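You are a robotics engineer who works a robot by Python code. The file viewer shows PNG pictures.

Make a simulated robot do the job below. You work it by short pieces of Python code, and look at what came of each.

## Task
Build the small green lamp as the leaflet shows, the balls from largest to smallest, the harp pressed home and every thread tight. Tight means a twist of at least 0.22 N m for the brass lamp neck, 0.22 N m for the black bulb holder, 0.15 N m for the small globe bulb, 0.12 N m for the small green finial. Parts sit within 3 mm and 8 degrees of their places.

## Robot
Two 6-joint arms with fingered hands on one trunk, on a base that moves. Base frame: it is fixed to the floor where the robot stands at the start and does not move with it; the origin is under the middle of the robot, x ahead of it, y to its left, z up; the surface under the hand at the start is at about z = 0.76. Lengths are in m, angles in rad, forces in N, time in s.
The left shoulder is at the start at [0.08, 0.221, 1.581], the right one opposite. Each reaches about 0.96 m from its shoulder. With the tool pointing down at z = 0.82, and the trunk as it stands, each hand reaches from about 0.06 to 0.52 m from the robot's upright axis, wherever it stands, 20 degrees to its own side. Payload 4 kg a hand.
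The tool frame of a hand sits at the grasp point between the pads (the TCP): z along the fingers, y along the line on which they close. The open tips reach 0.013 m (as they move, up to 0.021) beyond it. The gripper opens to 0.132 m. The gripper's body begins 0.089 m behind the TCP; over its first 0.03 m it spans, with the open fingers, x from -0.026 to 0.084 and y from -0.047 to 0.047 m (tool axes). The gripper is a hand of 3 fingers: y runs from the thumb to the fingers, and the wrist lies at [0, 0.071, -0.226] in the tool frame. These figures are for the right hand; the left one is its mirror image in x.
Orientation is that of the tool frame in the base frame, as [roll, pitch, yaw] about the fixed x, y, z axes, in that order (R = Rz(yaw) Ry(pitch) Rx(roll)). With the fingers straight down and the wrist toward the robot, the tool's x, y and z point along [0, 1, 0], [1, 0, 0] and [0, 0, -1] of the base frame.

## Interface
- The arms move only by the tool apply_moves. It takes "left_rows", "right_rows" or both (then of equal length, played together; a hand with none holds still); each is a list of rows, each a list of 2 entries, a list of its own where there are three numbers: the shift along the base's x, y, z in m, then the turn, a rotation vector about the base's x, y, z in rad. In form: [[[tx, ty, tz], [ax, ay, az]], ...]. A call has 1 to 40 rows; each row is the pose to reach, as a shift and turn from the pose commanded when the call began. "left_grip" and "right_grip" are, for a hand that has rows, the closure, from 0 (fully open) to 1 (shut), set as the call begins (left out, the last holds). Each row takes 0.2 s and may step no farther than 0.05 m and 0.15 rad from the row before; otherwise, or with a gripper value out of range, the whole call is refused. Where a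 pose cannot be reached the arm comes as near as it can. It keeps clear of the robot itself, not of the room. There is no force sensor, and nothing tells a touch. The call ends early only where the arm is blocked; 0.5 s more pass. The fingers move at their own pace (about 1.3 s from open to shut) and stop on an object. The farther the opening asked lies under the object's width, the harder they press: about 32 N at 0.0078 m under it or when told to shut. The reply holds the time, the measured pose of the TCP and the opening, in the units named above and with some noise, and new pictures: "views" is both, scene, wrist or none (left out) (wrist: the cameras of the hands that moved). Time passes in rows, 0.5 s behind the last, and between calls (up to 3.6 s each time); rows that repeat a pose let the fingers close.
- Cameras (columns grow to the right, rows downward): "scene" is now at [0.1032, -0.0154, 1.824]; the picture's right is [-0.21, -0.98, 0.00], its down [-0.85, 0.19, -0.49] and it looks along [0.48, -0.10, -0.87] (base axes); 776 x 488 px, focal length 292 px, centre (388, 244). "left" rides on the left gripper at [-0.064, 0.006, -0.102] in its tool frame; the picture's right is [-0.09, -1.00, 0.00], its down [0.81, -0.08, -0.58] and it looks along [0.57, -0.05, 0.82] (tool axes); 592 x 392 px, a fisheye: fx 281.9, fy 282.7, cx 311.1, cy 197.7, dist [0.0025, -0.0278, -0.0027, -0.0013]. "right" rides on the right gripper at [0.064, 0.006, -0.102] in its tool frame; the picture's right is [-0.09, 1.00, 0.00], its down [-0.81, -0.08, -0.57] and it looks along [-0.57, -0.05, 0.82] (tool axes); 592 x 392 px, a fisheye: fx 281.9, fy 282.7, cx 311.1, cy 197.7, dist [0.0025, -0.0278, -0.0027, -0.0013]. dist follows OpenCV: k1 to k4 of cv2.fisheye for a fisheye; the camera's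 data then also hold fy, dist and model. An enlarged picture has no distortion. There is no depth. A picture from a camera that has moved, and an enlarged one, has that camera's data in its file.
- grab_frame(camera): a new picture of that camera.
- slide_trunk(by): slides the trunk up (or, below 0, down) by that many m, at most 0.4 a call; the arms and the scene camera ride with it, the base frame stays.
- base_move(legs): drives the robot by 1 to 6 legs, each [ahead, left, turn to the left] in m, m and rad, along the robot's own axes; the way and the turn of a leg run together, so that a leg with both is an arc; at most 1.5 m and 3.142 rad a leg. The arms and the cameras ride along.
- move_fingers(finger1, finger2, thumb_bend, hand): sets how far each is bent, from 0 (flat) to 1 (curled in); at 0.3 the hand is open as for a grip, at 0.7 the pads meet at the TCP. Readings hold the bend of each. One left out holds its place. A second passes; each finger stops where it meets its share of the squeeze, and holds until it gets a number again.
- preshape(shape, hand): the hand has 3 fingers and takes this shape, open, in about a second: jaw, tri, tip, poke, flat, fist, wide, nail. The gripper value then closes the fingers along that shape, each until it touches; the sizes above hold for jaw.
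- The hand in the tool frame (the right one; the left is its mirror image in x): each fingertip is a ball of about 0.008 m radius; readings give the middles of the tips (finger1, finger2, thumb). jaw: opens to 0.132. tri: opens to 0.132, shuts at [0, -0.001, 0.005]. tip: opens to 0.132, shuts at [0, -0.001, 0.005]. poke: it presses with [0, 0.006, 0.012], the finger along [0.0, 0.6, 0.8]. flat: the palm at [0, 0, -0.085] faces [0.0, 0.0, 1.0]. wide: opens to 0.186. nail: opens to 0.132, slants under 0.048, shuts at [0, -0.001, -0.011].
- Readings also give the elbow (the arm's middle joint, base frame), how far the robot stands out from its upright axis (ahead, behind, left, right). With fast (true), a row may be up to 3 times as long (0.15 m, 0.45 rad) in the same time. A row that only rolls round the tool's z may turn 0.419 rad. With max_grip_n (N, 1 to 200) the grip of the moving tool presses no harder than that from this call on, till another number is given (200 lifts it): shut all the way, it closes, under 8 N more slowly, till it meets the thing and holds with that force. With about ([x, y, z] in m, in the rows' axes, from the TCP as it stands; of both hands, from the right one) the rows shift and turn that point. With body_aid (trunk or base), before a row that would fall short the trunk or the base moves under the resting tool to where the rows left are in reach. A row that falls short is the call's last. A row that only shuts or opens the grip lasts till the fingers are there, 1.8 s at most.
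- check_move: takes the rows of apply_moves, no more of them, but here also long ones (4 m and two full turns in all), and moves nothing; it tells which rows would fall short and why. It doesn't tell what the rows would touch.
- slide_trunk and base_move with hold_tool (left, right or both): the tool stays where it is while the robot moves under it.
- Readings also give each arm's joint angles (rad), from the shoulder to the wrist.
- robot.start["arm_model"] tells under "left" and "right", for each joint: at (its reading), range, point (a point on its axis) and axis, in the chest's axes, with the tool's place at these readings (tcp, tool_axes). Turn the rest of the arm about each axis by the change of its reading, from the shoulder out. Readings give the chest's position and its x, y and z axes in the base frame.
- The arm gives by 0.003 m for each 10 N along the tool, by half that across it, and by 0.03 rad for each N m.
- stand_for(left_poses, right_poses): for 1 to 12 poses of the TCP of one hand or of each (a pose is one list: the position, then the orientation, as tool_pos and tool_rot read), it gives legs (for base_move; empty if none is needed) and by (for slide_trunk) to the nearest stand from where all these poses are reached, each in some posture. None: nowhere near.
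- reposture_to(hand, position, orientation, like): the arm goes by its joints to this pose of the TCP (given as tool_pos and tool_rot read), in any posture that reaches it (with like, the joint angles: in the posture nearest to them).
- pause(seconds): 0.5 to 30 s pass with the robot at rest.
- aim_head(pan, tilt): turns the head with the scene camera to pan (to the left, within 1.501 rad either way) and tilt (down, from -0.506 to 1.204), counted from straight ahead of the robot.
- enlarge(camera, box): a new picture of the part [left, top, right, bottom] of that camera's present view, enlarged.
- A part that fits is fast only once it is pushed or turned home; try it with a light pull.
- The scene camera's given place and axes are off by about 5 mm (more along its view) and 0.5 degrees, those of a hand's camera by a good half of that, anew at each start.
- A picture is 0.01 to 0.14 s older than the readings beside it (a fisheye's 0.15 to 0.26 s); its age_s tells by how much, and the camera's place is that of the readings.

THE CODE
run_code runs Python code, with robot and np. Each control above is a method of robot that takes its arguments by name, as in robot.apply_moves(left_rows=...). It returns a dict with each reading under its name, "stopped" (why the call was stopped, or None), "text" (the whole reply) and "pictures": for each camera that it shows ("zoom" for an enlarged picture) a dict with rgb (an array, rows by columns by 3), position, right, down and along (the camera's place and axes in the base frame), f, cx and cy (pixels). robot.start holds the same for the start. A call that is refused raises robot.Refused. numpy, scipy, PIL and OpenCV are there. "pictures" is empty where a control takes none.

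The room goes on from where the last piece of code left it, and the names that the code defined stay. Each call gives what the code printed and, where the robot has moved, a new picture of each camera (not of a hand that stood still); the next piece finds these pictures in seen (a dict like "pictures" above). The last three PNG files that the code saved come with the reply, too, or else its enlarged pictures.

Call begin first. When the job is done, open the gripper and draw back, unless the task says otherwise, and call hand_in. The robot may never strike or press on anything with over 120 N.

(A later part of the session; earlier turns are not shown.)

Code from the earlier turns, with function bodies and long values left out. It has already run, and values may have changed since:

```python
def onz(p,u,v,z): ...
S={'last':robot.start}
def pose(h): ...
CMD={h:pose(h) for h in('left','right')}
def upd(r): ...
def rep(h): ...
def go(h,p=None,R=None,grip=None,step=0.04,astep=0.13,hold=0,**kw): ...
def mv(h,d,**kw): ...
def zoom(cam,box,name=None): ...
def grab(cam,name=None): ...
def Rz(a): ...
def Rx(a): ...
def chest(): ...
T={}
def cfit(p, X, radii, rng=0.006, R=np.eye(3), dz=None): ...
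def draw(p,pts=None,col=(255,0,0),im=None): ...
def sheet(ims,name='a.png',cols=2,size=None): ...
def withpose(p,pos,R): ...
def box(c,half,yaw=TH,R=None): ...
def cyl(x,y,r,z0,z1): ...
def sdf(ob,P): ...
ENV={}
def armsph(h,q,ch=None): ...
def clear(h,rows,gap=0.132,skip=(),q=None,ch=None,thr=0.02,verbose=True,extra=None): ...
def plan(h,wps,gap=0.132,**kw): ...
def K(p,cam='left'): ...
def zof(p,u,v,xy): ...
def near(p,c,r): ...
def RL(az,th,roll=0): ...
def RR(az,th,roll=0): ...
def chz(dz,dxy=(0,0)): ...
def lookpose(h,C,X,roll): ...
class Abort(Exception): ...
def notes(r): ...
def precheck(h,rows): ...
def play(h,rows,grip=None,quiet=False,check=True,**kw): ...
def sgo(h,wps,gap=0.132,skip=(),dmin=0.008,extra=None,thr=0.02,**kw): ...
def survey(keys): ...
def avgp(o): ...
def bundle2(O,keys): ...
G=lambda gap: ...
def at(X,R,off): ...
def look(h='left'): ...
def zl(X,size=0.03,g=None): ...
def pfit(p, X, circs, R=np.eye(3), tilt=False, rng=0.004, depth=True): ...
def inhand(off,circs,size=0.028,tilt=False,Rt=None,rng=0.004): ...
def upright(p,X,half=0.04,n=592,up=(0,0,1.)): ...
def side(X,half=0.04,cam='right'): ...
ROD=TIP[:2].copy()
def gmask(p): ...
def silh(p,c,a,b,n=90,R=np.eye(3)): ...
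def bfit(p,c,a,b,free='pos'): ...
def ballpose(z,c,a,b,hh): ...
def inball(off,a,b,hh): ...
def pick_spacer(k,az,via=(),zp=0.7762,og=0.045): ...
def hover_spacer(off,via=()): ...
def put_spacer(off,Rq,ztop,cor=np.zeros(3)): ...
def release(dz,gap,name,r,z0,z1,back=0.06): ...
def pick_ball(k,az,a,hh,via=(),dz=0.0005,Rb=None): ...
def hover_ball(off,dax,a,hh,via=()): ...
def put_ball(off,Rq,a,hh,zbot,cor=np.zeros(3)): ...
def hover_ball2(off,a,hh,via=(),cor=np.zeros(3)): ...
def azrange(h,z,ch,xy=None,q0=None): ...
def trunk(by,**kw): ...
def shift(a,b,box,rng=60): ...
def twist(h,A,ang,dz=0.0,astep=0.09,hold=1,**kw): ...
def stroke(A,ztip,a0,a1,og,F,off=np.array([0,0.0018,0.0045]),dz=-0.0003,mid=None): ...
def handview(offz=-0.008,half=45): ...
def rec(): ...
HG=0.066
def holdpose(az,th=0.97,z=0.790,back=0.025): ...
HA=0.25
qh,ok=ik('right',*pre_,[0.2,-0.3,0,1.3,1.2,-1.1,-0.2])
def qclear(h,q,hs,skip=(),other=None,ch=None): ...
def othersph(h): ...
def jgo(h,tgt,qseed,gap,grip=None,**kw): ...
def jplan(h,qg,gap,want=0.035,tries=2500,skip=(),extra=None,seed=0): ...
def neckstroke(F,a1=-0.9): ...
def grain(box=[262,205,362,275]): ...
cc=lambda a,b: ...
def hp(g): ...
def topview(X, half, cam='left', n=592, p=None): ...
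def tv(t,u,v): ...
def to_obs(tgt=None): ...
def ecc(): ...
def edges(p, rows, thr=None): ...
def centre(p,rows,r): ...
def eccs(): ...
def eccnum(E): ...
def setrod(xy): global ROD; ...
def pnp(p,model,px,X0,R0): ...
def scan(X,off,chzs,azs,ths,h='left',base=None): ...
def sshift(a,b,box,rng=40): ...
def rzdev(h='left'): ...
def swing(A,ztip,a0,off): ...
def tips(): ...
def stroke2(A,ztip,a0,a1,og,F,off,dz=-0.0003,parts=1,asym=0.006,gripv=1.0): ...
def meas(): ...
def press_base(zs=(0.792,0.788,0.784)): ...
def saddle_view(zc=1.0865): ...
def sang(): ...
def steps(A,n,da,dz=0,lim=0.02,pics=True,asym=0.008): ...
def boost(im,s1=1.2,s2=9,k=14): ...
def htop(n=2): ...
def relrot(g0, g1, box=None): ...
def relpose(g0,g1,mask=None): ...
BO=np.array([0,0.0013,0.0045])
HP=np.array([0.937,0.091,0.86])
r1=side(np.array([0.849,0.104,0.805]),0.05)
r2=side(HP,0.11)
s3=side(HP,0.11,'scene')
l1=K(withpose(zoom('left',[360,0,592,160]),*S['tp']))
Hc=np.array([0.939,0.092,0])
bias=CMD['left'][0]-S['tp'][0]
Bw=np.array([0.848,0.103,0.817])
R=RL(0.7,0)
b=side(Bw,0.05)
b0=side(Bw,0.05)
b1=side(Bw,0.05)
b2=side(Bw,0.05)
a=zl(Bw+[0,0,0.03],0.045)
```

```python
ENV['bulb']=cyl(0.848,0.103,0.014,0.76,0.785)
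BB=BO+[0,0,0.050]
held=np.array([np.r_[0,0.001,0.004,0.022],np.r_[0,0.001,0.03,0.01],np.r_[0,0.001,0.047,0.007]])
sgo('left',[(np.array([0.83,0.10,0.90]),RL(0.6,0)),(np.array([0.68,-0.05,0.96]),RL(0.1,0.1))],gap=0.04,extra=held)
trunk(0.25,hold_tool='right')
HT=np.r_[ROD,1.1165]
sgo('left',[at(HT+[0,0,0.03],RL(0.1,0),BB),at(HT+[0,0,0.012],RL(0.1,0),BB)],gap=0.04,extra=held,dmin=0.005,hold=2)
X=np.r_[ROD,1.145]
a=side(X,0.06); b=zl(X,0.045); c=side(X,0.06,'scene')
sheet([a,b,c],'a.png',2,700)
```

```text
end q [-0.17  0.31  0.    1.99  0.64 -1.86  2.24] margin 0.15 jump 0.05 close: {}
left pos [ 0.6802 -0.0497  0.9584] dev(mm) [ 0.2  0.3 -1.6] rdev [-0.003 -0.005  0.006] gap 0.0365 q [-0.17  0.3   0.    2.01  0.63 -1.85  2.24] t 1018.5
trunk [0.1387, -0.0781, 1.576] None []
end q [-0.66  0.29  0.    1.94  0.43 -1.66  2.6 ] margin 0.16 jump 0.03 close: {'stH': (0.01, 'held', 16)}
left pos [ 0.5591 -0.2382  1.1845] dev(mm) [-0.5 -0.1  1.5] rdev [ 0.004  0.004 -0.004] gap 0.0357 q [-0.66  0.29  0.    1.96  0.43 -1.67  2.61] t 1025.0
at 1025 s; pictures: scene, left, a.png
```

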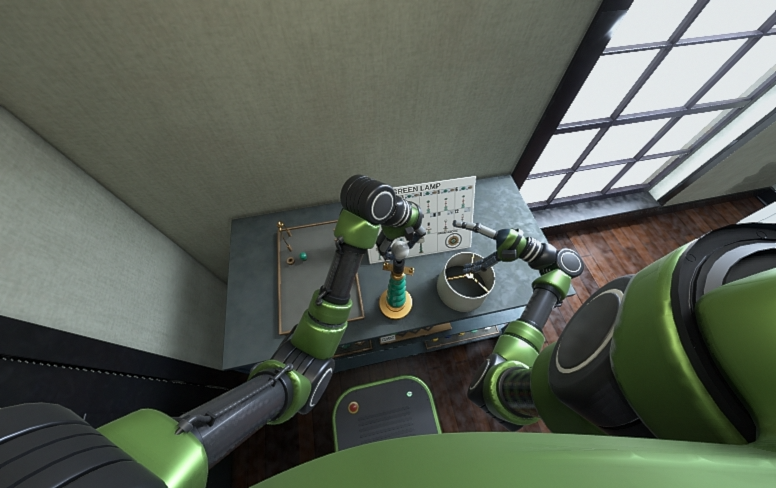

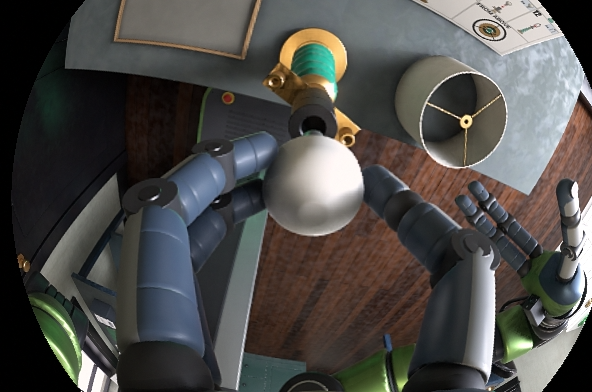

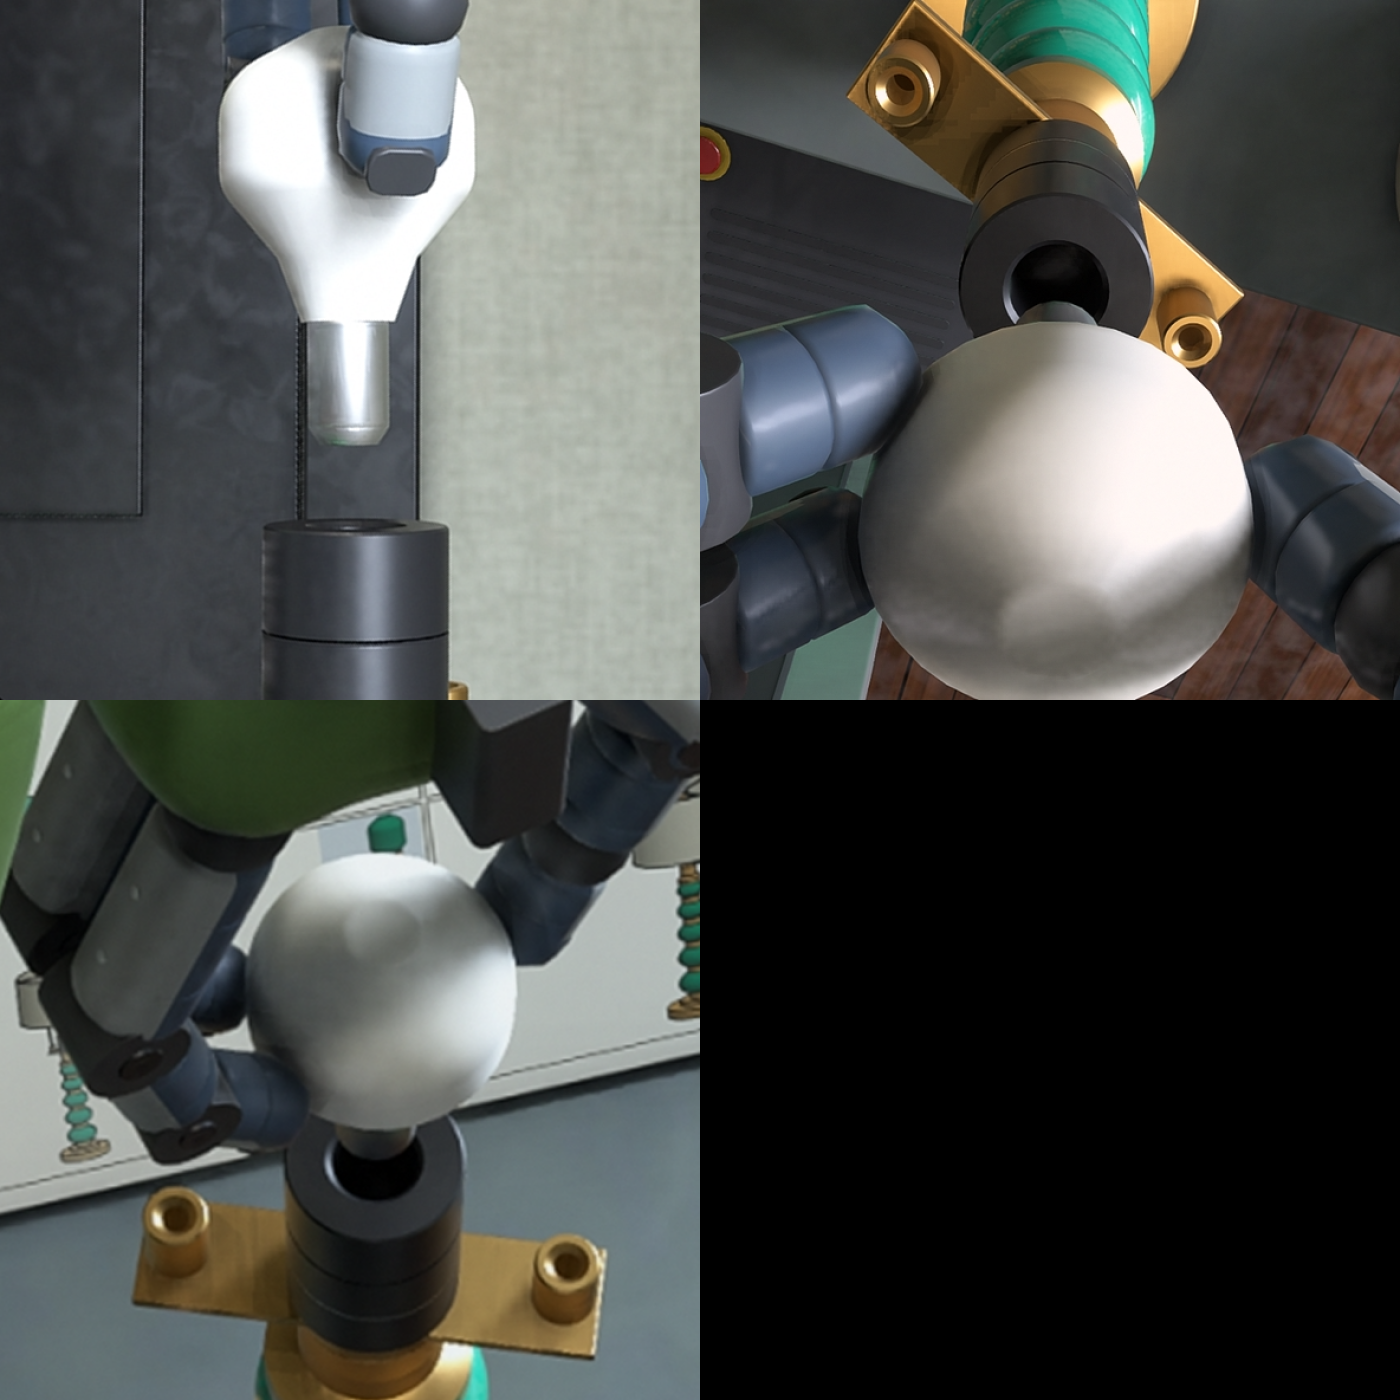

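```python
mv('left',[0.0012,0,-0.011],step=0.006,hold=1)
X=np.r_[ROD,1.135]; ims=[side(X,0.045)]
for i in range(8):
    mv('left',[0,0,-0.0035 if i<3 else -0.0022],hold=1)
    dz=pose('left')[0][2]-CMD['left'][0][2]
    if i in (1,3): ims.append(side(X,0.045))
    if dz>0.0024: break
ims.append(side(X,0.045))
sheet(ims,'a.png',2,600)
```

```text
left pos [ 0.5593 -0.2372  1.1736] dev(mm) [-1.5  0.9  1.6] rdev [ 0.004  0.004 -0.004] gap 0.0357 q [-0.66  0.28  0.    1.94  0.43 -1.64  2.59] t 1025.9
left pos [ 0.5608 -0.238   1.1698] dev(mm) [-0.   0.1  1.3] rdev [ 0.004  0.004 -0.004] gap 0.0357 q [-0.66  0.27  0.    1.93  0.43 -1.63  2.59] t 1026.4
left pos [ 0.5598 -0.2381  1.1669] dev(mm) [-1.  -0.   1.9] rdev [ 0.003  0.002 -0.004] gap 0.0357 q [-0.66  0.27  0.    1.93  0.43 -1.63  2.58] t 1027.0
left pos [ 0.5607 -0.2389  1.1627] dev(mm) [-0.1 -0.8  1.2] rdev [ 0.003  0.002 -0.004] gap 0.0356 q [-0.66  0.26  0.    1.92  0.43 -1.62  2.58] t 1027.9
left pos [ 0.5607 -0.2389  1.1622] dev(mm) [-0.1 -0.8  2.9] rdev [ 0.003 -0.001 -0.007] gap 0.0357 q [-0.66  0.26  0.    1.92  0.43 -1.61  2.58] t 1028.3
at 1028 s; pictures: scene, left, a.png
```

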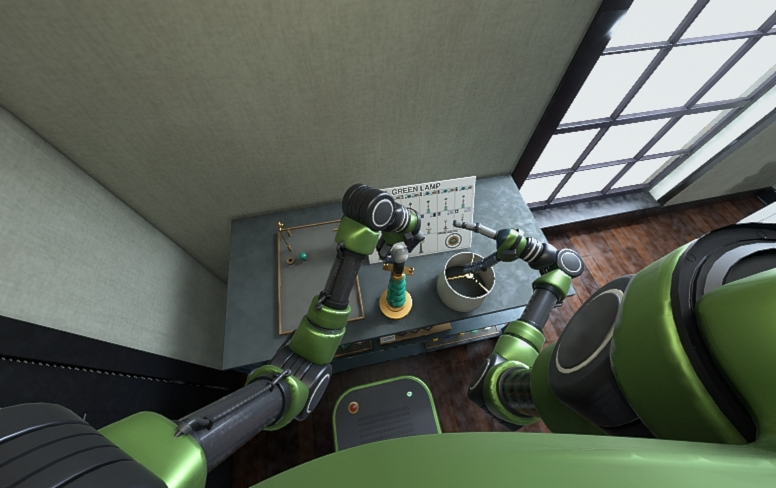

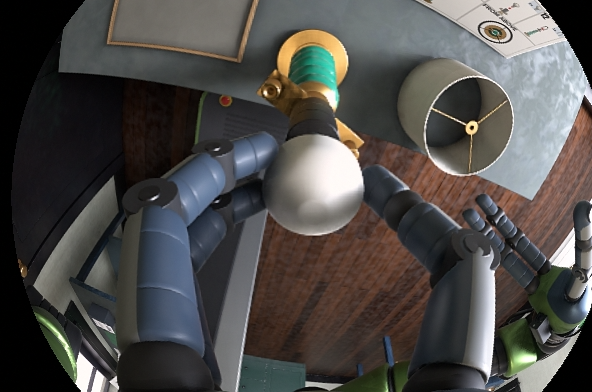

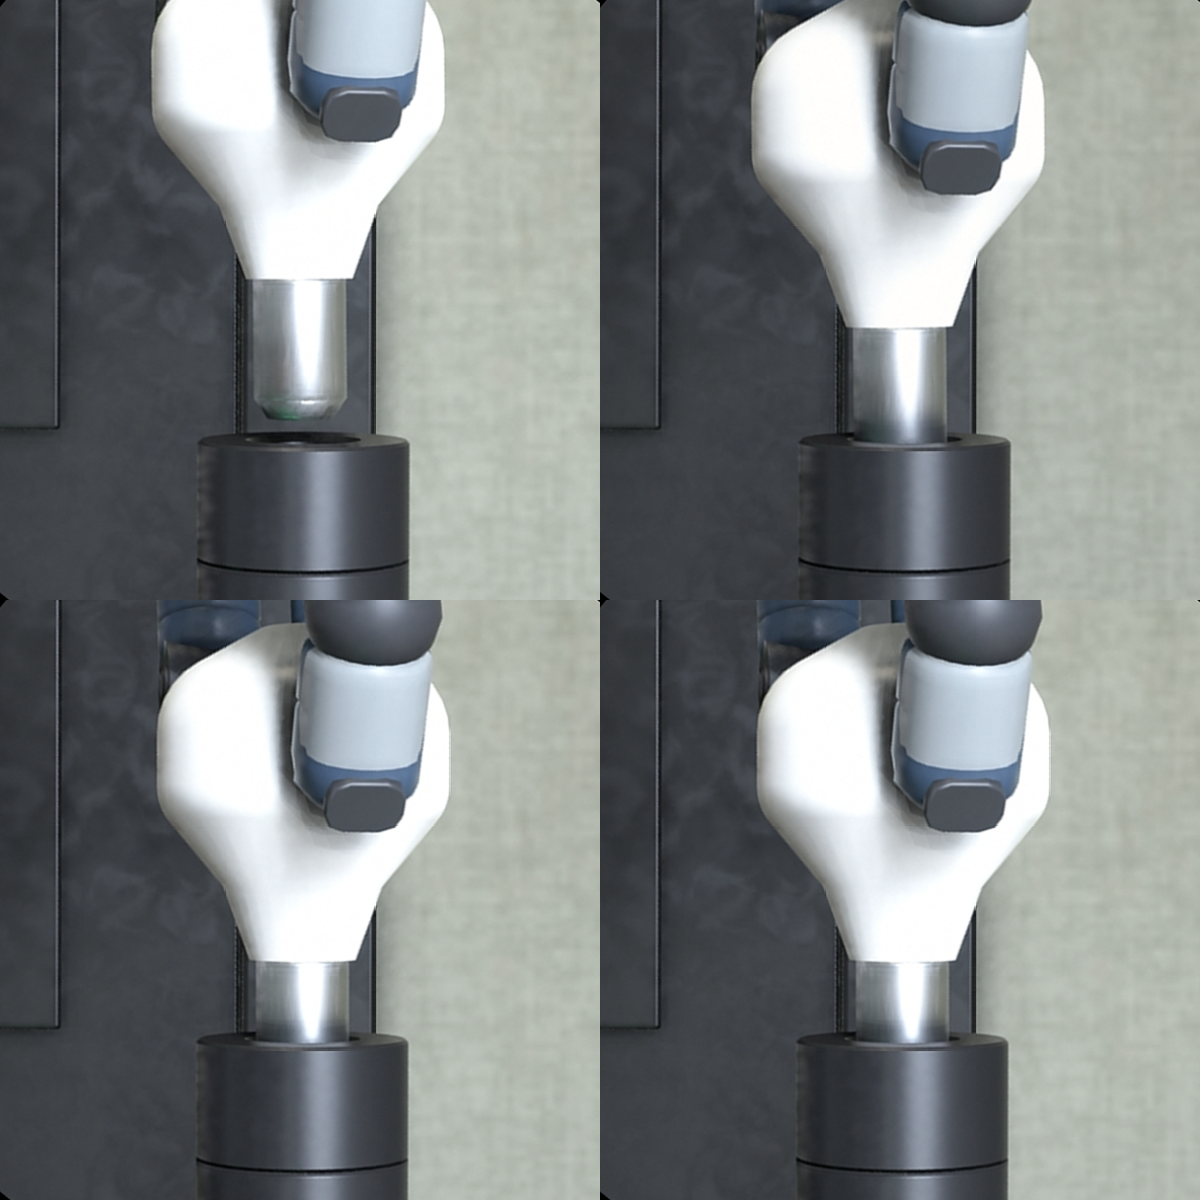

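```python
p,R=CMD['left']; AX=(p+R@BO)[:2]; print(AX, azrange('left',1.155,chest()))
s0=ims[-1]
r=twist('left',AX,-0.75,dz=-0.0002); print(tips())
s1=side(X,0.045)
def bmeas(ref,s):
    h,v=sshift(ref,s,(225,330,375,375),90); d,w=sshift(ref,s,(180,535,420,585)); k=0.09/592*1000
    print('   bulb down %.2f mm, sideways %.2f (%.2f)  holder'%((h[1]-d[1])*k,(h[0]-d[0])*k,v),np.round(d*k,2),w); return (h[1]-d[1])*k,d[0]*k
bmeas(s0,s1)
sheet([s0,s1],'a.png',2,600)
```

```text
[ 0.5607 -0.2368] [-0.7, 0.5]
left pos [ 0.5595 -0.239   1.1609] dev(mm) [-0.4 -1.2  1.8] rdev [0.002 0.001 0.001] gap 0.0356 q [-0.61  0.37  0.    1.76  0.76 -1.95  2.  ] t 1030.6
[[-0.013   0.0245  0.0051]
 [ 0.0123  0.0261  0.0059]
 [-0.0002 -0.0279  0.0043]]
   bulb down 0.24 mm, sideways 0.01 (0.99)  holder [ 1.26 -1.39] 1.0
at 1031 s; pictures: scene, left, a.png
```

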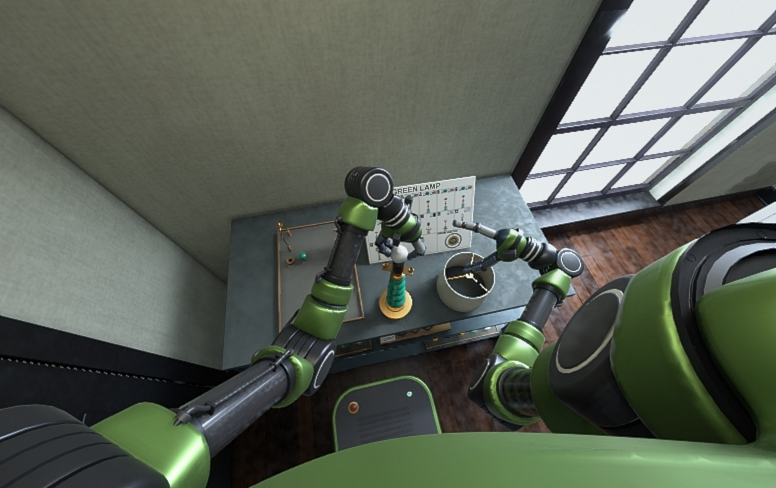

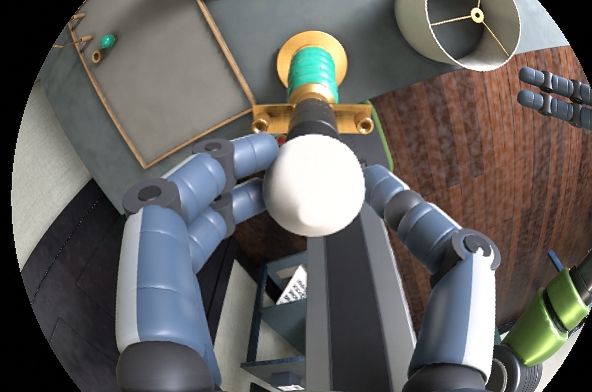

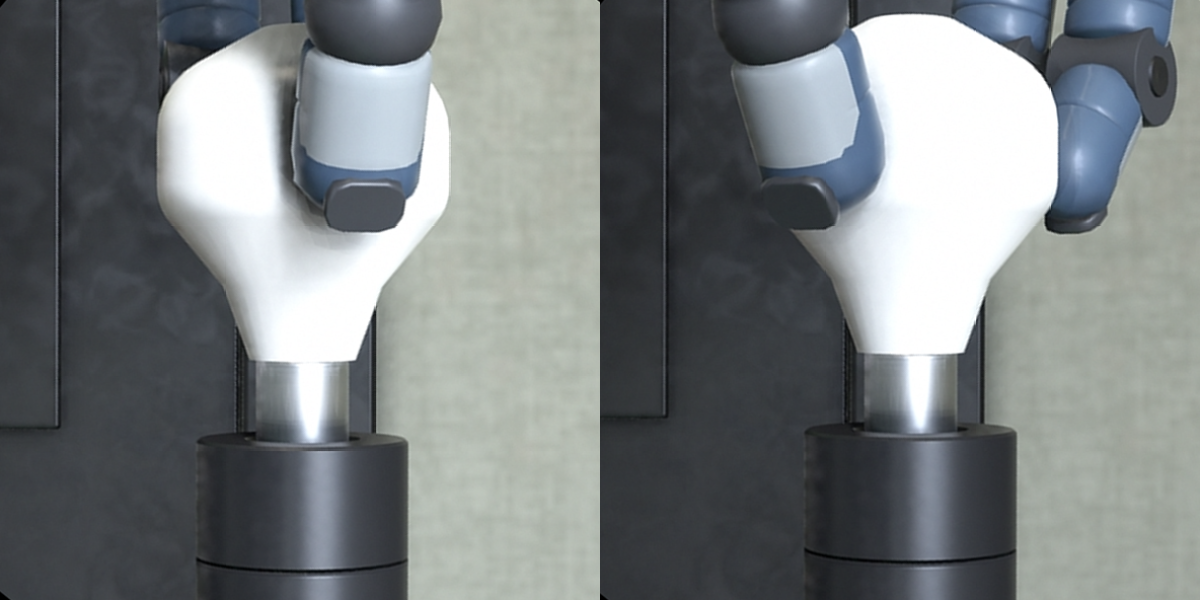

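```python
go('left',grip=G(0.058),hold=2,check=False,quiet=True)
s=side(X,0.045); last,_=bmeas(s0,s); ZB=1.1553; AX=np.array([0.5605,-0.2368])
for i in range(8):
    stroke2(AX,ZB-last/1000,0.45,-0.68,0.058,8,BO,dz=-0.0005); s=side(X,0.045); dn,sd=bmeas(s0,s)
    if dn-last<0.2 or abs(sd)>2.5: last=dn; break
    last=dn
sheet([s,side(np.r_[ROD,1.10],0.08)],'a.png',2,600)
```

```text
bulb down 0.35 mm, sideways 0.02 (0.99)  holder [ 0.26 -0.78] 1.0
tips y [ 27.1  28.4 -27.4] [ 25.8  26.7 -27.4] x [-11.9  11.8   0.2] dev [-1.9 -2.3  0.9] rz [np.float64(0.0024)] open -0.0046
   bulb down 0.87 mm, sideways 0.04 (0.99)  holder [ 0.28 -0.88] 1.0
tips y [ 26.3  27.4 -28.2] [ 24.8  26.2 -28.2] x [-11.7  11.9  -0.2] dev [-0.2 -0.9  2.2] rz [np.float64(-0.0076)] open -0.0036
   bulb down 1.36 mm, sideways 0.08 (0.99)  holder [ 0.19 -0.89] 1.0
tips y [ 24.8  27.1 -28.3] [ 24.3  25.9 -28.3] x [-11.9  12.2   0.1] dev [-0.7 -0.8  2.2] rz [np.float64(-0.0056)] open -0.0026
   bulb down 1.84 mm, sideways 0.11 (0.99)  holder [-0.03 -0.92] 1.0
tips y [ 24.7  26.6 -27.1] [ 24.7  26.5 -27.5] x [-11.8  12.1  -0.4] dev [-0.1 -1.2  0.7] rz [np.float64(-0.0016)] open -0.0016
   bulb down 2.38 mm, sideways 0.10 (0.99)  holder [ 0.09 -0.96] 0.99
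tips y [ 25.1  27.5 -26.7] [ 25.1  25.8 -27.2] x [-12.2  12.1   0.2] dev [ 0.3 -1.7  0.1] rz [np.float64(-0.0046)] open -0.0046
   bulb down 2.88 mm, sideways 0.12 (0.99)  holder [-0.06 -0.94] 1.0
tips y [ 25.7  27.5 -27.8] [ 25.7  26.6 -27.8] x [-12.4  11.7  -0.4] dev [-0.4 -0.5  0.6] rz [np.float64(-0.0026)] open -0.0036
   bulb down 3.36 mm, sideways 0.11 (0.98)  holder [-0.01 -0.9 ] 1.0
tips y [ 26.3  27.5 -27.7] [ 25.3  25.4 -27.7] x [-11.9  11.6  -0.3] dev [-0.4 -1.5  1.2] rz [np.float64(-0.0036)] open -0.0016
   bulb down 3.88 mm, sideways 0.02 (0.99)  holder [ 0.18 -0.74] 1.0
tips y [ 25.1  27.  -28.1] [ 25.1  27.  -28.1] x [-12.   12.1  -0.2] dev [-0.4 -0.7  1. ] rz [np.float64(-0.0046)] open -0.0026
   bulb down 4.36 mm, sideways 0.03 (0.99)  holder [ 0.2  -0.73] 1.0
at 1104 s; pictures: scene, left, a.png
```

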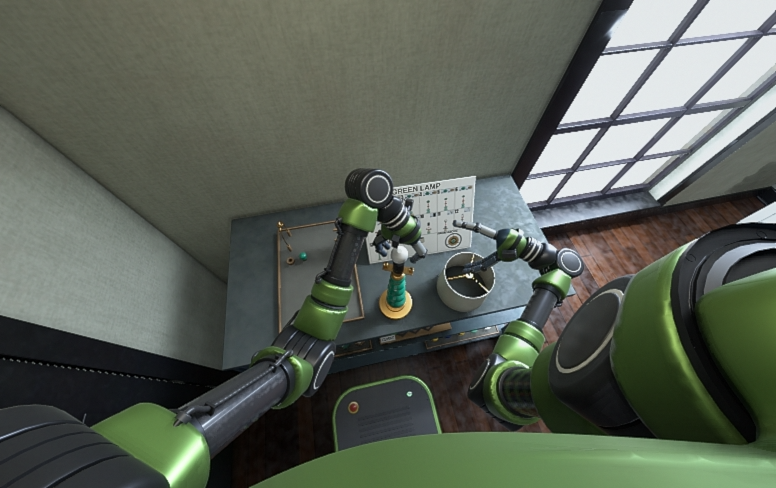

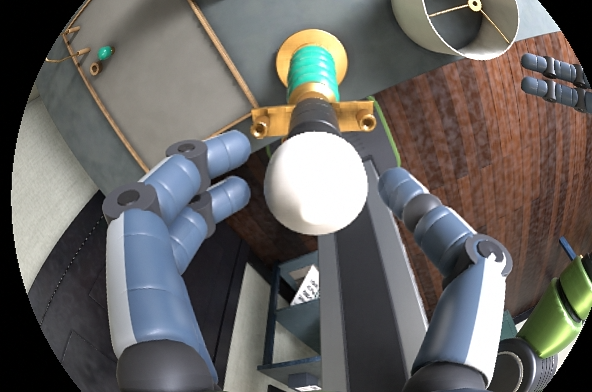

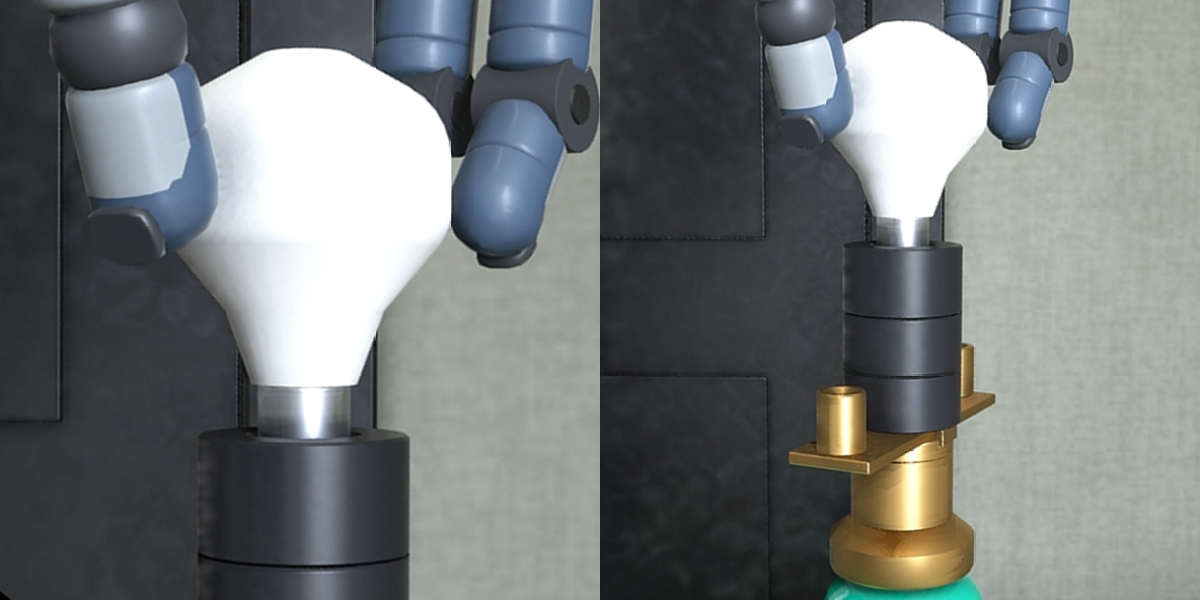

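```python
XS=np.r_[ROD,1.10]; w0=side(XS,0.06); sheet([w0],'w0.png',1)
def spin(ref,box=(150,390,265,520),hb=(215,280,385,320)):
    s=side(XS,0.06); a,v=sshift(ref,s,box,50); b,w=sshift(ref,s,hb,30); return (a[0]-b[0])*0.12/592/0.032,v
def stroke3(A,ztip,a0,a1,og,F,off,dz,parts,chk,asym=0.006):
    swing(A,ztip,a0,off)
    go('left',grip=1.0,hold=3,max_grip_n=F,quiet=True,check=False); f0=tips(); out=[]; stop=False
    if abs(f0[0,1]-f0[1,1])>asym: print('off centre at grip',f0); go('left',grip=G(og),hold=1,quiet=True,check=False); raise Abort('off centre')
    for k in range(parts):
        twist('left',A,(a1-a0)/parts,dz=dz/parts,quiet=True,hold=0); f1=tips(); c=chk(); out.append((round(float(rzdev()),4),round(float(c),3)))
        if abs(f1[0,1]-f1[1,1])>asym or abs(c)>0.03: stop=True; break
    go('left',grip=G(og),hold=1,quiet=True,check=False)
    print('tips y',np.round(f0[:,1]*1000,1),np.round(f1[:,1]*1000,1),'(rz,spin)',out,'open',round(rzdev(),4)); return stop
print(spin(w0))
```

```text
(np.float64(-3.2272731226151554e-05), 1.0)
at 1104 s; pictures: w0.png
```

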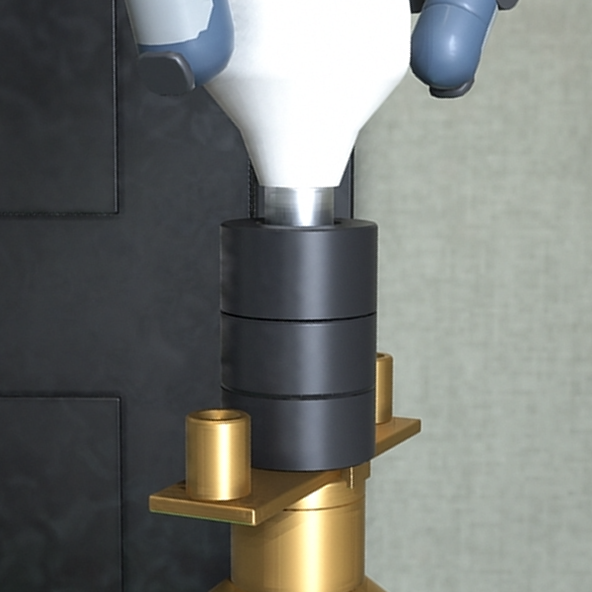

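```python
chk=lambda: spin(w0,(182,405,255,505),(215,300,385,335))[0]
ZB=1.157
for i in range(14):
    st=stroke3(AX,ZB-last/1000,0.45,-0.68,0.058,8,BO,-0.0005,4,chk); s=side(X,0.045); dn,sd=bmeas(s0,s); d=dn-last; last=dn
    if st or d<0.3 or abs(sd)>2.5 or dn>10.6: break
sheet([s,side(XS,0.06)],'a.png',2,600)
```

```text
tips y [ 25.8  27.3 -27.1] [ 24.5  25.6 -27.1] (rz,spin) [(-0.0009, 0.0), (-0.0006, 0.0), (-0.0011, 0.0), (0.0014, -0.0)] open -0.0026
   bulb down 4.87 mm, sideways 0.11 (0.99)  holder [-0.02 -0.96] 0.99
tips y [ 26.6  28.5 -26.8] [ 24.1  27.2 -26.8] (rz,spin) [(-0.0049, -0.0), (-0.0016, 0.0), (-0.0041, 0.0), (-0.0066, -0.007)] open -0.0066
   bulb down 5.34 mm, sideways 0.09 (0.98)  holder [ 0.36 -0.99] 0.99
tips y [ 25.7  27.2 -26.7] [ 24.6  26.2 -26.7] (rz,spin) [(-0.0009, -0.002), (-0.0026, -0.001), (-0.0051, -0.0), (-0.0046, -0.001)] open -0.0066
   bulb down 5.84 mm, sideways 0.14 (0.98)  holder [ 0.23 -1.09] 0.99
tips y [ 24.6  28.2 -26.3] [ 24.7  26.2 -26.3] (rz,spin) [(-0.0059, -0.001), (-0.0046, -0.002), (-0.0071, -0.002), (-0.0046, -0.004)] open -0.0046
   bulb down 6.31 mm, sideways 0.14 (0.98)  holder [ 0.29 -1.78] 0.99
tips y [ 25.3  27.8 -27.3] [ 25.3  26.3 -27.3] (rz,spin) [(-0.0049, -0.004), (-0.0046, -0.005), (-0.0001, -0.004), (-0.0046, -0.004)] open -0.0066
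   bulb down 6.75 mm, sideways 0.08 (0.97)  holder [ 1.04 -1.31] 0.99
tips y [ 24.1  26.3 -26.9] [ 24.1  26.3 -27.9] (rz,spin) [(-0.0069, -0.006), (-0.0036, -0.007), (-0.0051, -0.007), (-0.0036, -0.007)] open -0.0036
   bulb down 7.25 mm, sideways 0.09 (0.97)  holder [ 1.17 -1.23] 1.0
tips y [ 26.3  27.4 -26.6] [ 25.6  25.6 -26.6] (rz,spin) [(-0.0059, -0.005), (-0.0016, -0.005), (-0.0041, -0.004), (-0.0056, -0.006)] open -0.0066
   bulb down 7.80 mm, sideways 0.18 (0.96)  holder [ 1.28 -2.08] 0.99
tips y [ 25.1  26.9 -27.1] [ 25.1  26.9 -27.1] (rz,spin) [(-0.0049, -0.005), (-0.0106, -0.005), (-0.0081, -0.003), (-0.0016, -0.005)] open -0.0056
   bulb down 8.26 mm, sideways 0.09 (0.95)  holder [-1.32 -2.03] 0.99
tips y [ 24.9  27.6 -27.2] [ 21.8  26.4 -27.2] (rz,spin) [(0.0071, -0.012), (-0.0006, -0.021), (-0.0011, -0.138)] open -0.0051
   bulb down 8.28 mm, sideways -0.54 (0.96)  holder [-5.42 -1.58] 0.96
at 1203 s; pictures: scene, left, a.png
```

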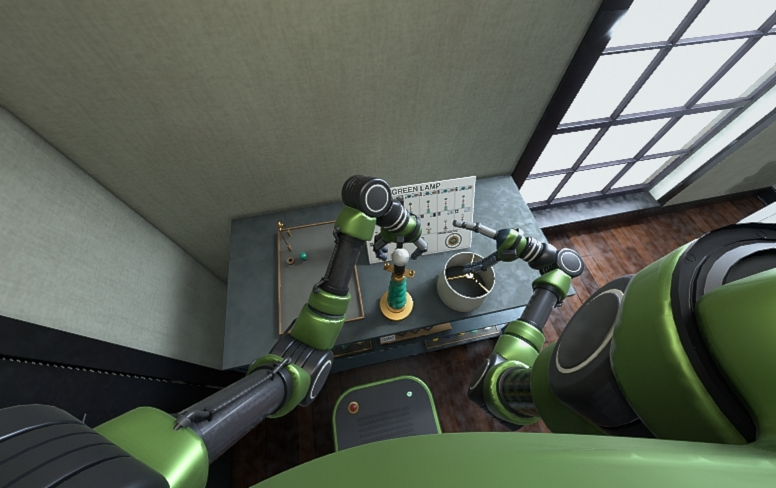

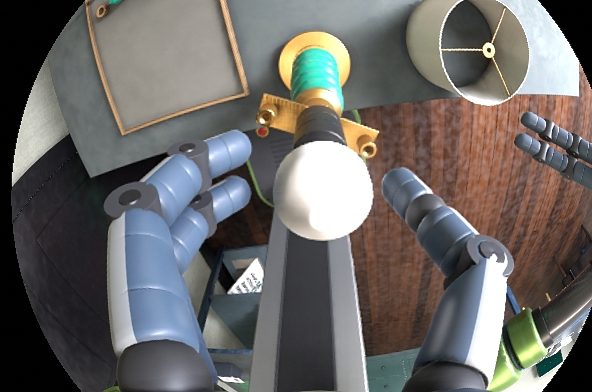

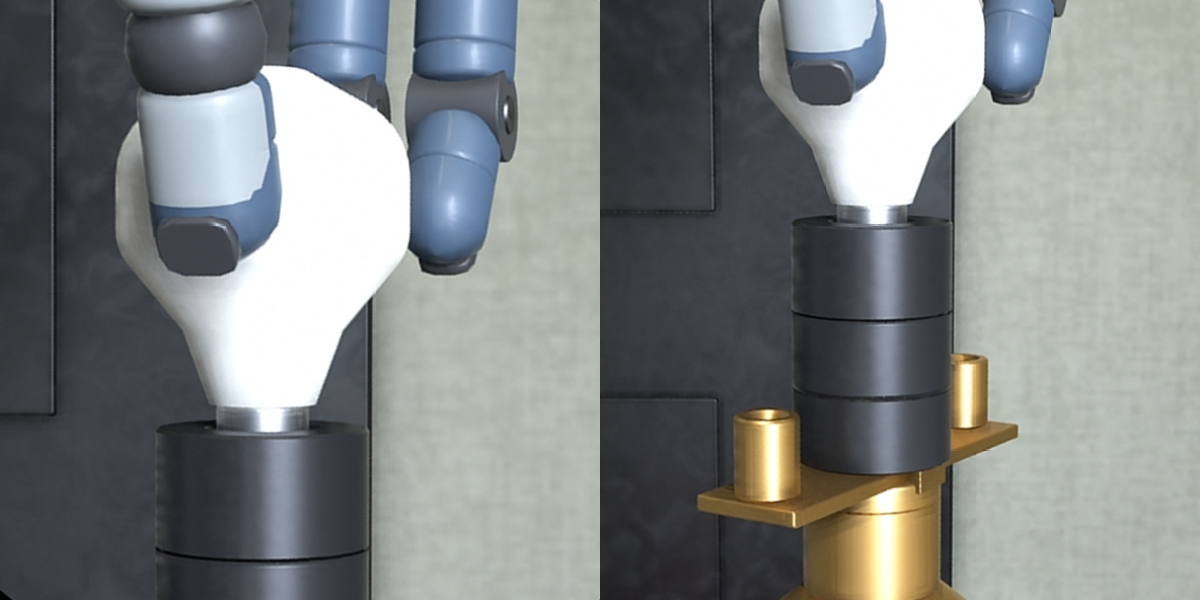

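```python
mv('left',[0,0,0.04],step=0.02,quiet=True)
ENV['stI']=cyl(*ROD,0.022,1.117,1.17)
sgo('left',[at(np.r_[ROD+[-0.005,0],1.20],RL(-0.3,0.5),BO)],gap=0.06,hold=2)
def lampfix():
    z=zl(np.r_[ROD,1.13],0.06); u,sc,U=cfit(z,np.r_[ROD,1.152],[0.022],rng=0.012); Xb=onz(z,*u,1.152); print('bulb',Xb,sc)
    return z,Xb,U
z,Xb,U=lampfix(); t=topview(np.r_[Xb[:2],1.0865],0.05,p=z)
sheet([draw(z,U),t],'a.png',2,592)
```

```text
end q [-0.75  0.1   0.    2.18  0.36 -1.52  2.07] margin 0.16 jump 0.07 close: {'stI': (0.017, 'tip', 0)}
left pos [ 0.5513 -0.2369  1.2048] dev(mm) [-0.8  0.5  0.9] rdev [ 0.002  0.001 -0.006] gap 0.0578 q [-0.76  0.09  0.    2.2   0.36 -1.52  2.08] t 1205.3
bulb [ 0.5539 -0.2401  1.152 ] 0.502178029631151
at 1205 s; pictures: scene, left, a.png
```

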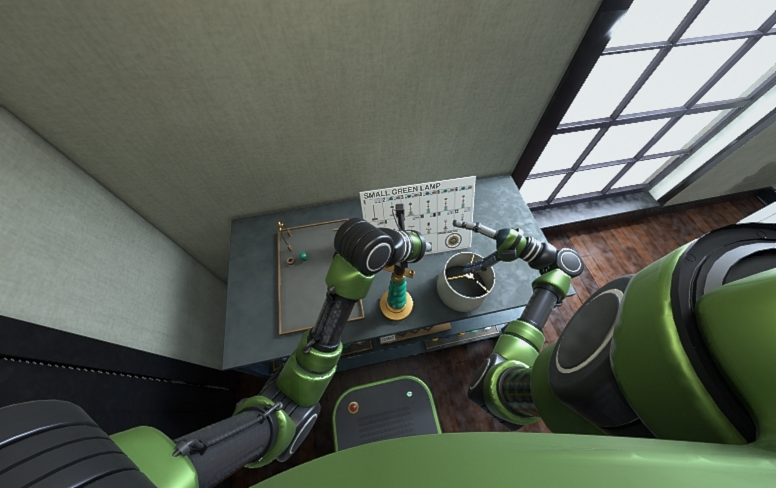

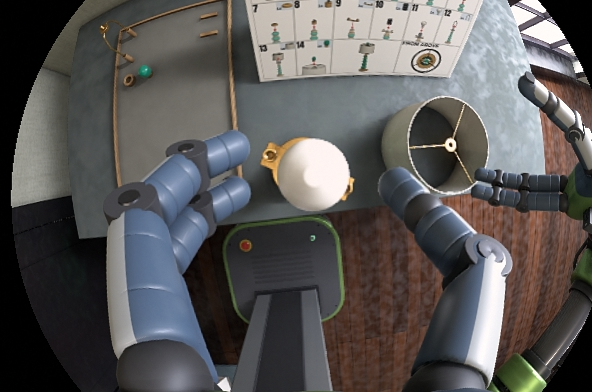

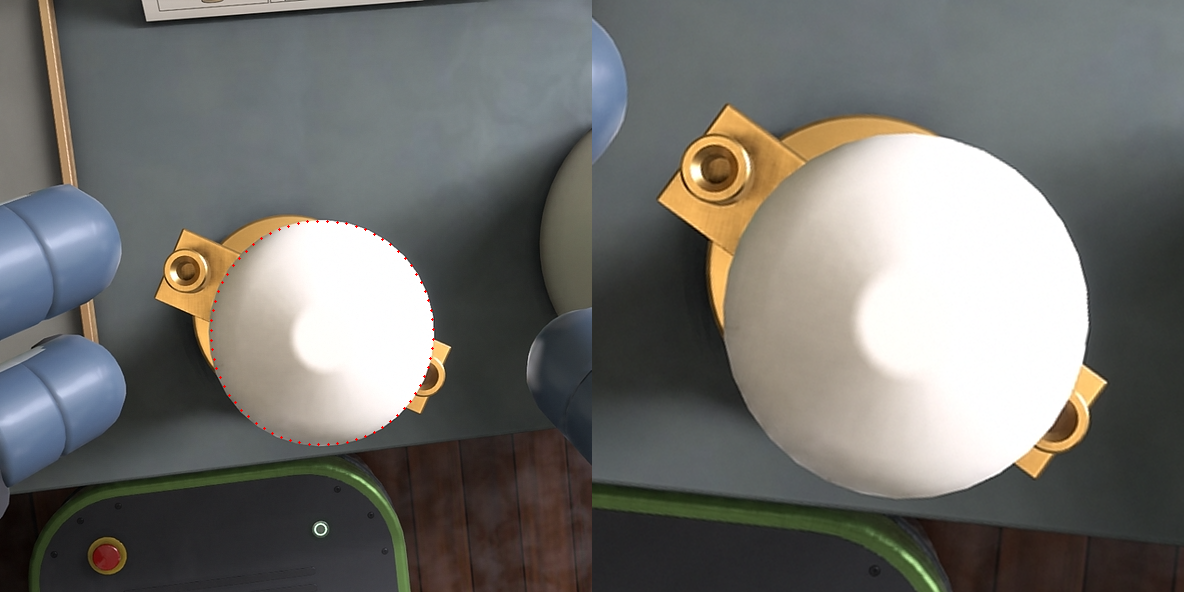

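```python
setrod([0.5548,-0.2402]); LUG=0.935; AX=np.array([0.5557,-0.2402])
ENV['saddle']=('box',np.r_[ROD[:2],1.076],np.array([0.042,0.011,0.011]),Rz(LUG))
def hold_base():
    jgo('right',holdpose(HA,z=0.825,back=0.075),qh,0.09,grip=G(HG),want=0.03)
    upd(robot.move_fingers(finger1=0.33,hand='right'))
    sgo('right',[holdpose(HA,z=0.803)],gap=HG,skip=['stB'],dmin=0.004,step=0.02,hold=1)
hold_base(); g_a=grab('right')
press_base()
sgo('left',[at(np.r_[AX,1.20],RL(0.3,0),BO)],gap=0.058,quiet=True)
sgo('left',[at(np.r_[AX,ZB-0.0083],RL(0.3,0),BO)],gap=0.058,dmin=0.003,step=0.015,hold=1)
v0=saddle_view()
sheet([g_a,v0,zoom('left',[313-95,180-95,313+95,180+95])],'a.png',2,592)
```

```text
end clearances 0.094 0.035
path [[ 0.74 -0.1   0.    1.68  1.2  -1.46  2.07]
 [ 0.44 -0.29  0.    1.44  0.95 -1.52  2.24]
 [ 0.31 -0.43  0.    1.56  1.07 -1.37  0.88]
 [ 0.35 -0.36  0.    1.25  1.15 -1.22 -0.26]]
right pos [ 0.4816 -0.2569  0.8342] dev(mm) [0.  1.1 1.8] rdev [-0.003  0.001  0.005] gap 0.065 q [ 0.34 -0.36  0.    1.27  1.15 -1.22 -0.26] t 1212.8
end q [ 0.18 -0.21  0.    1.06  1.26 -1.08 -0.27] margin 0.82 jump 0.06 close: {'lbase': (0.0127, 'tip', 3), 'lstep': (0.0096, 'tip', 3), 'stA': (0.0177, 'tip', 3)}
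right pos [ 0.5305 -0.2463  0.8103] dev(mm) [ 0.5 -0.7 -0.1] rdev [-0.002  0.001  0.004] gap 0.0966 q [ 0.18 -0.22  0.    1.07  1.26 -1.09 -0.26] t 1215.9
right pos [ 0.5298 -0.2446  0.8005] dev(mm) [-0.2  1.1  1.1] rdev [-0.001 -0.002  0.003] gap 0.0966 q [ 0.18 -0.19  0.    1.    1.29 -1.07 -0.31] t 1216.9
   tips z [0.8156 0.7928 0.7935]
right pos [ 0.5307 -0.2443  0.7965] dev(mm) [0.7 1.4 1.1] rdev [-0.001 -0.002  0.003] gap 0.0966 q [ 0.18 -0.18  0.    0.97  1.3  -1.07 -0.33] t 1217.8
   tips z [0.8116 0.7888 0.7895]
right pos [ 0.5308 -0.2442  0.7964] dev(mm) [0.8 1.5 5. ] rdev [ 0.003 -0.007  0.003] gap 0.0972 q [ 0.19 -0.17  0.    0.95  1.31 -1.08 -0.35] t 1218.6
   tips z [0.8114 0.7886 0.7895]
end q [-0.69  0.31  0.    1.98  0.3  -1.65  2.79] margin 0.21 jump 0.08 close: {}
end q [-0.69  0.24  0.    1.92  0.3  -1.52  2.75] margin 0.22 jump 0.04 close: {'stI': (0.0071, 'tip', 2)}
left pos [ 0.5558 -0.2419  1.1539] dev(mm) [-0.3 -0.5  0.7] rdev [-0.004  0.004 -0.009] gap 0.0578 q [-0.7   0.23  0.    1.94  0.3  -1.52  2.75] t 1222.2
at 1222 s; pictures: scene, right, left, a.png
```

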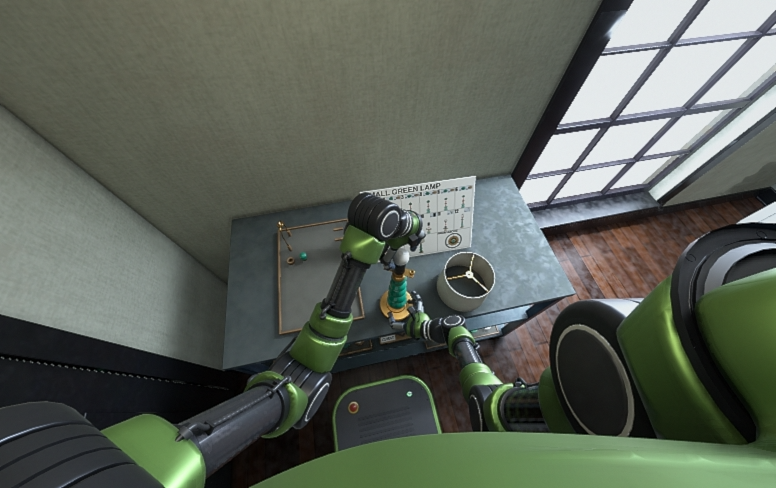

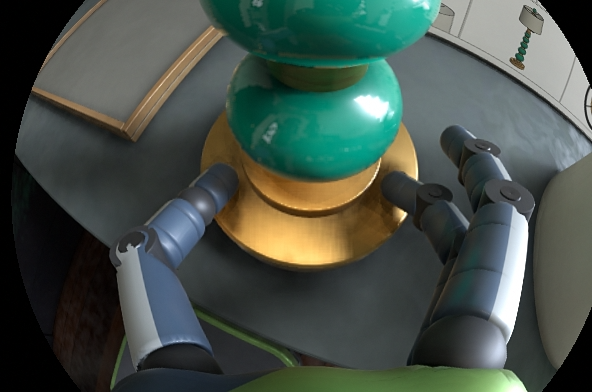

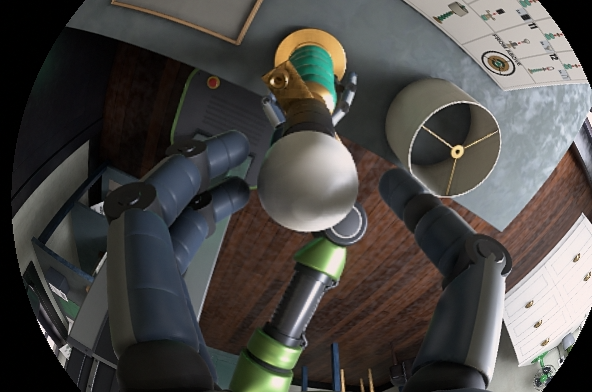

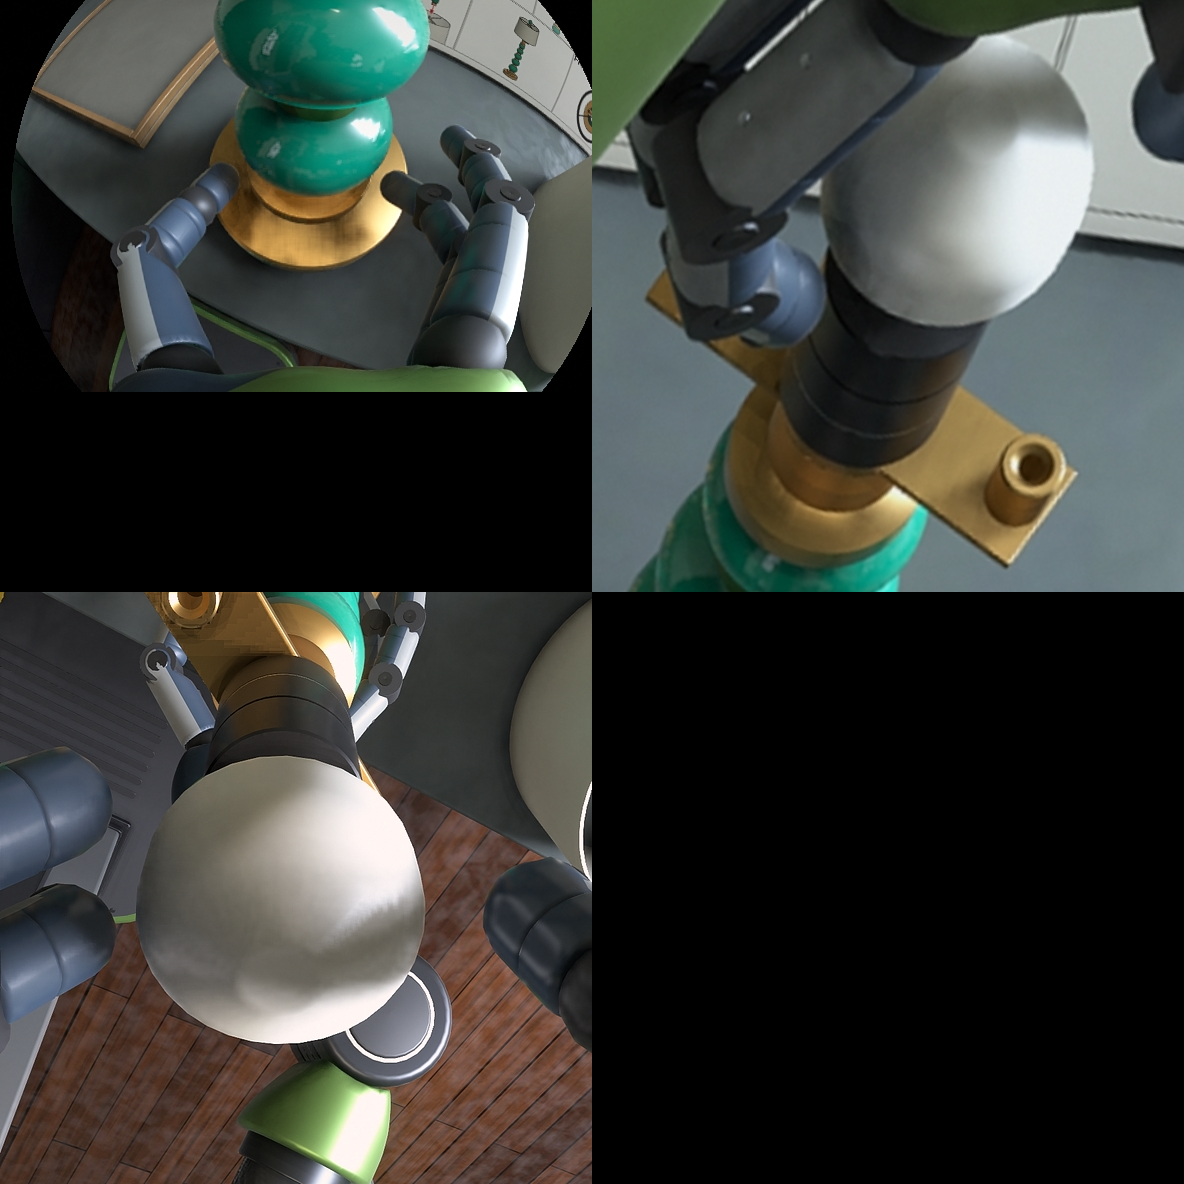

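```python
AX=np.array([0.5559,-0.239])
swing(AX,ZB-0.0083,0.3,BO)
go('left',grip=G(0.032),hold=4,max_grip_n=14,quiet=True,check=False); print(np.round(tips()*1000,1).tolist(),rzdev())
steps(AX,8,-0.08,pics=False,lim=0.0105,asym=0.007)
g0=grab('left'); r0=rzdev(); h0=zoom('left',[313-95,180-95,313+95,180+95])
go('left',grip=G(0.058),hold=3,quiet=True,check=False); g1=grab('left'); print('rz',r0,rzdev(),'cam',relpose(g0,g1))
v=saddle_view(); rep('right'); sheet([h0,v],'a.png',2,592)
```

```text
[[-11.7, 24.8, 4.5], [12.1, 27.3, 5.2], [0.1, -26.2, 3.0]] -0.009400839907984801
az 0.22 y [ 24.8  27.2 -26.2] x [-11.7  11.9   0.1] z [4.5 4.4 3. ] rdev [-0.0001  0.0031  0.0016] dev [ 0.1 -0.   1.2]
az 0.14 y [ 24.8  27.2 -26.2] x [-11.7  11.9   0.1] z [4.5 4.4 3. ] rdev [0.001  0.0042 0.0046] dev [-0.5 -0.2  1.7]
az 0.06 y [ 24.8  27.2 -26.2] x [-11.7  11.9   0.1] z [4.5 4.4 3. ] rdev [-0.0008  0.003   0.0076] dev [-0.3 -0.4  1.9]
az -0.02 y [ 23.3  27.2 -26.2] x [-12.   11.9   0.1] z [3.8 4.4 3. ] rdev [0.0016 0.002  0.0054] dev [ 0.6 -1.3  1.9]
az -0.10 y [ 22.   27.2 -26.2] x [-12.   11.9   0.1] z [3.8 4.4 3. ] rdev [-0.0014  0.0021  0.0034] dev [-0.6 -1.4  1.2]
az -0.18 y [ 22.   27.2 -26.2] x [-12.   11.9   0.1] z [3.8 4.4 3. ] rdev [-0.0016  0.0003  0.0064] dev [-0.1 -1.6  1.4]
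az -0.26 y [ 20.7  27.2 -26.2] x [-12.   11.9   0.1] z [3.7 4.4 3. ] rdev [-0.0016 -0.0037  0.0044] dev [ 0.7 -2.   2.5]
az -0.34 y [ 19.9  27.2 -26.2] x [-12.   11.9   0.1] z [3.8 4.4 3. ] rdev [-0.0011 -0.0049  0.0054] dev [ 0.7 -2.3  2.6]
rz 0.005408816620589522 -0.005593946317781032 cam (array([ 0.0012,  0.0018, -0.0304]), array([-1. ,  0.3, -0.4]), 213, 93, 0.00053)
right pos [ 0.5292 -0.2453  0.7967] dev(mm) [-0.8  0.4  5.3] rdev [ 0.005 -0.005  0.004] gap 0.0971 q [ 0.19 -0.17  0.    0.96  1.31 -1.08 -0.34] t 1232.7
at 1233 s; pictures: scene, left, a.png
```

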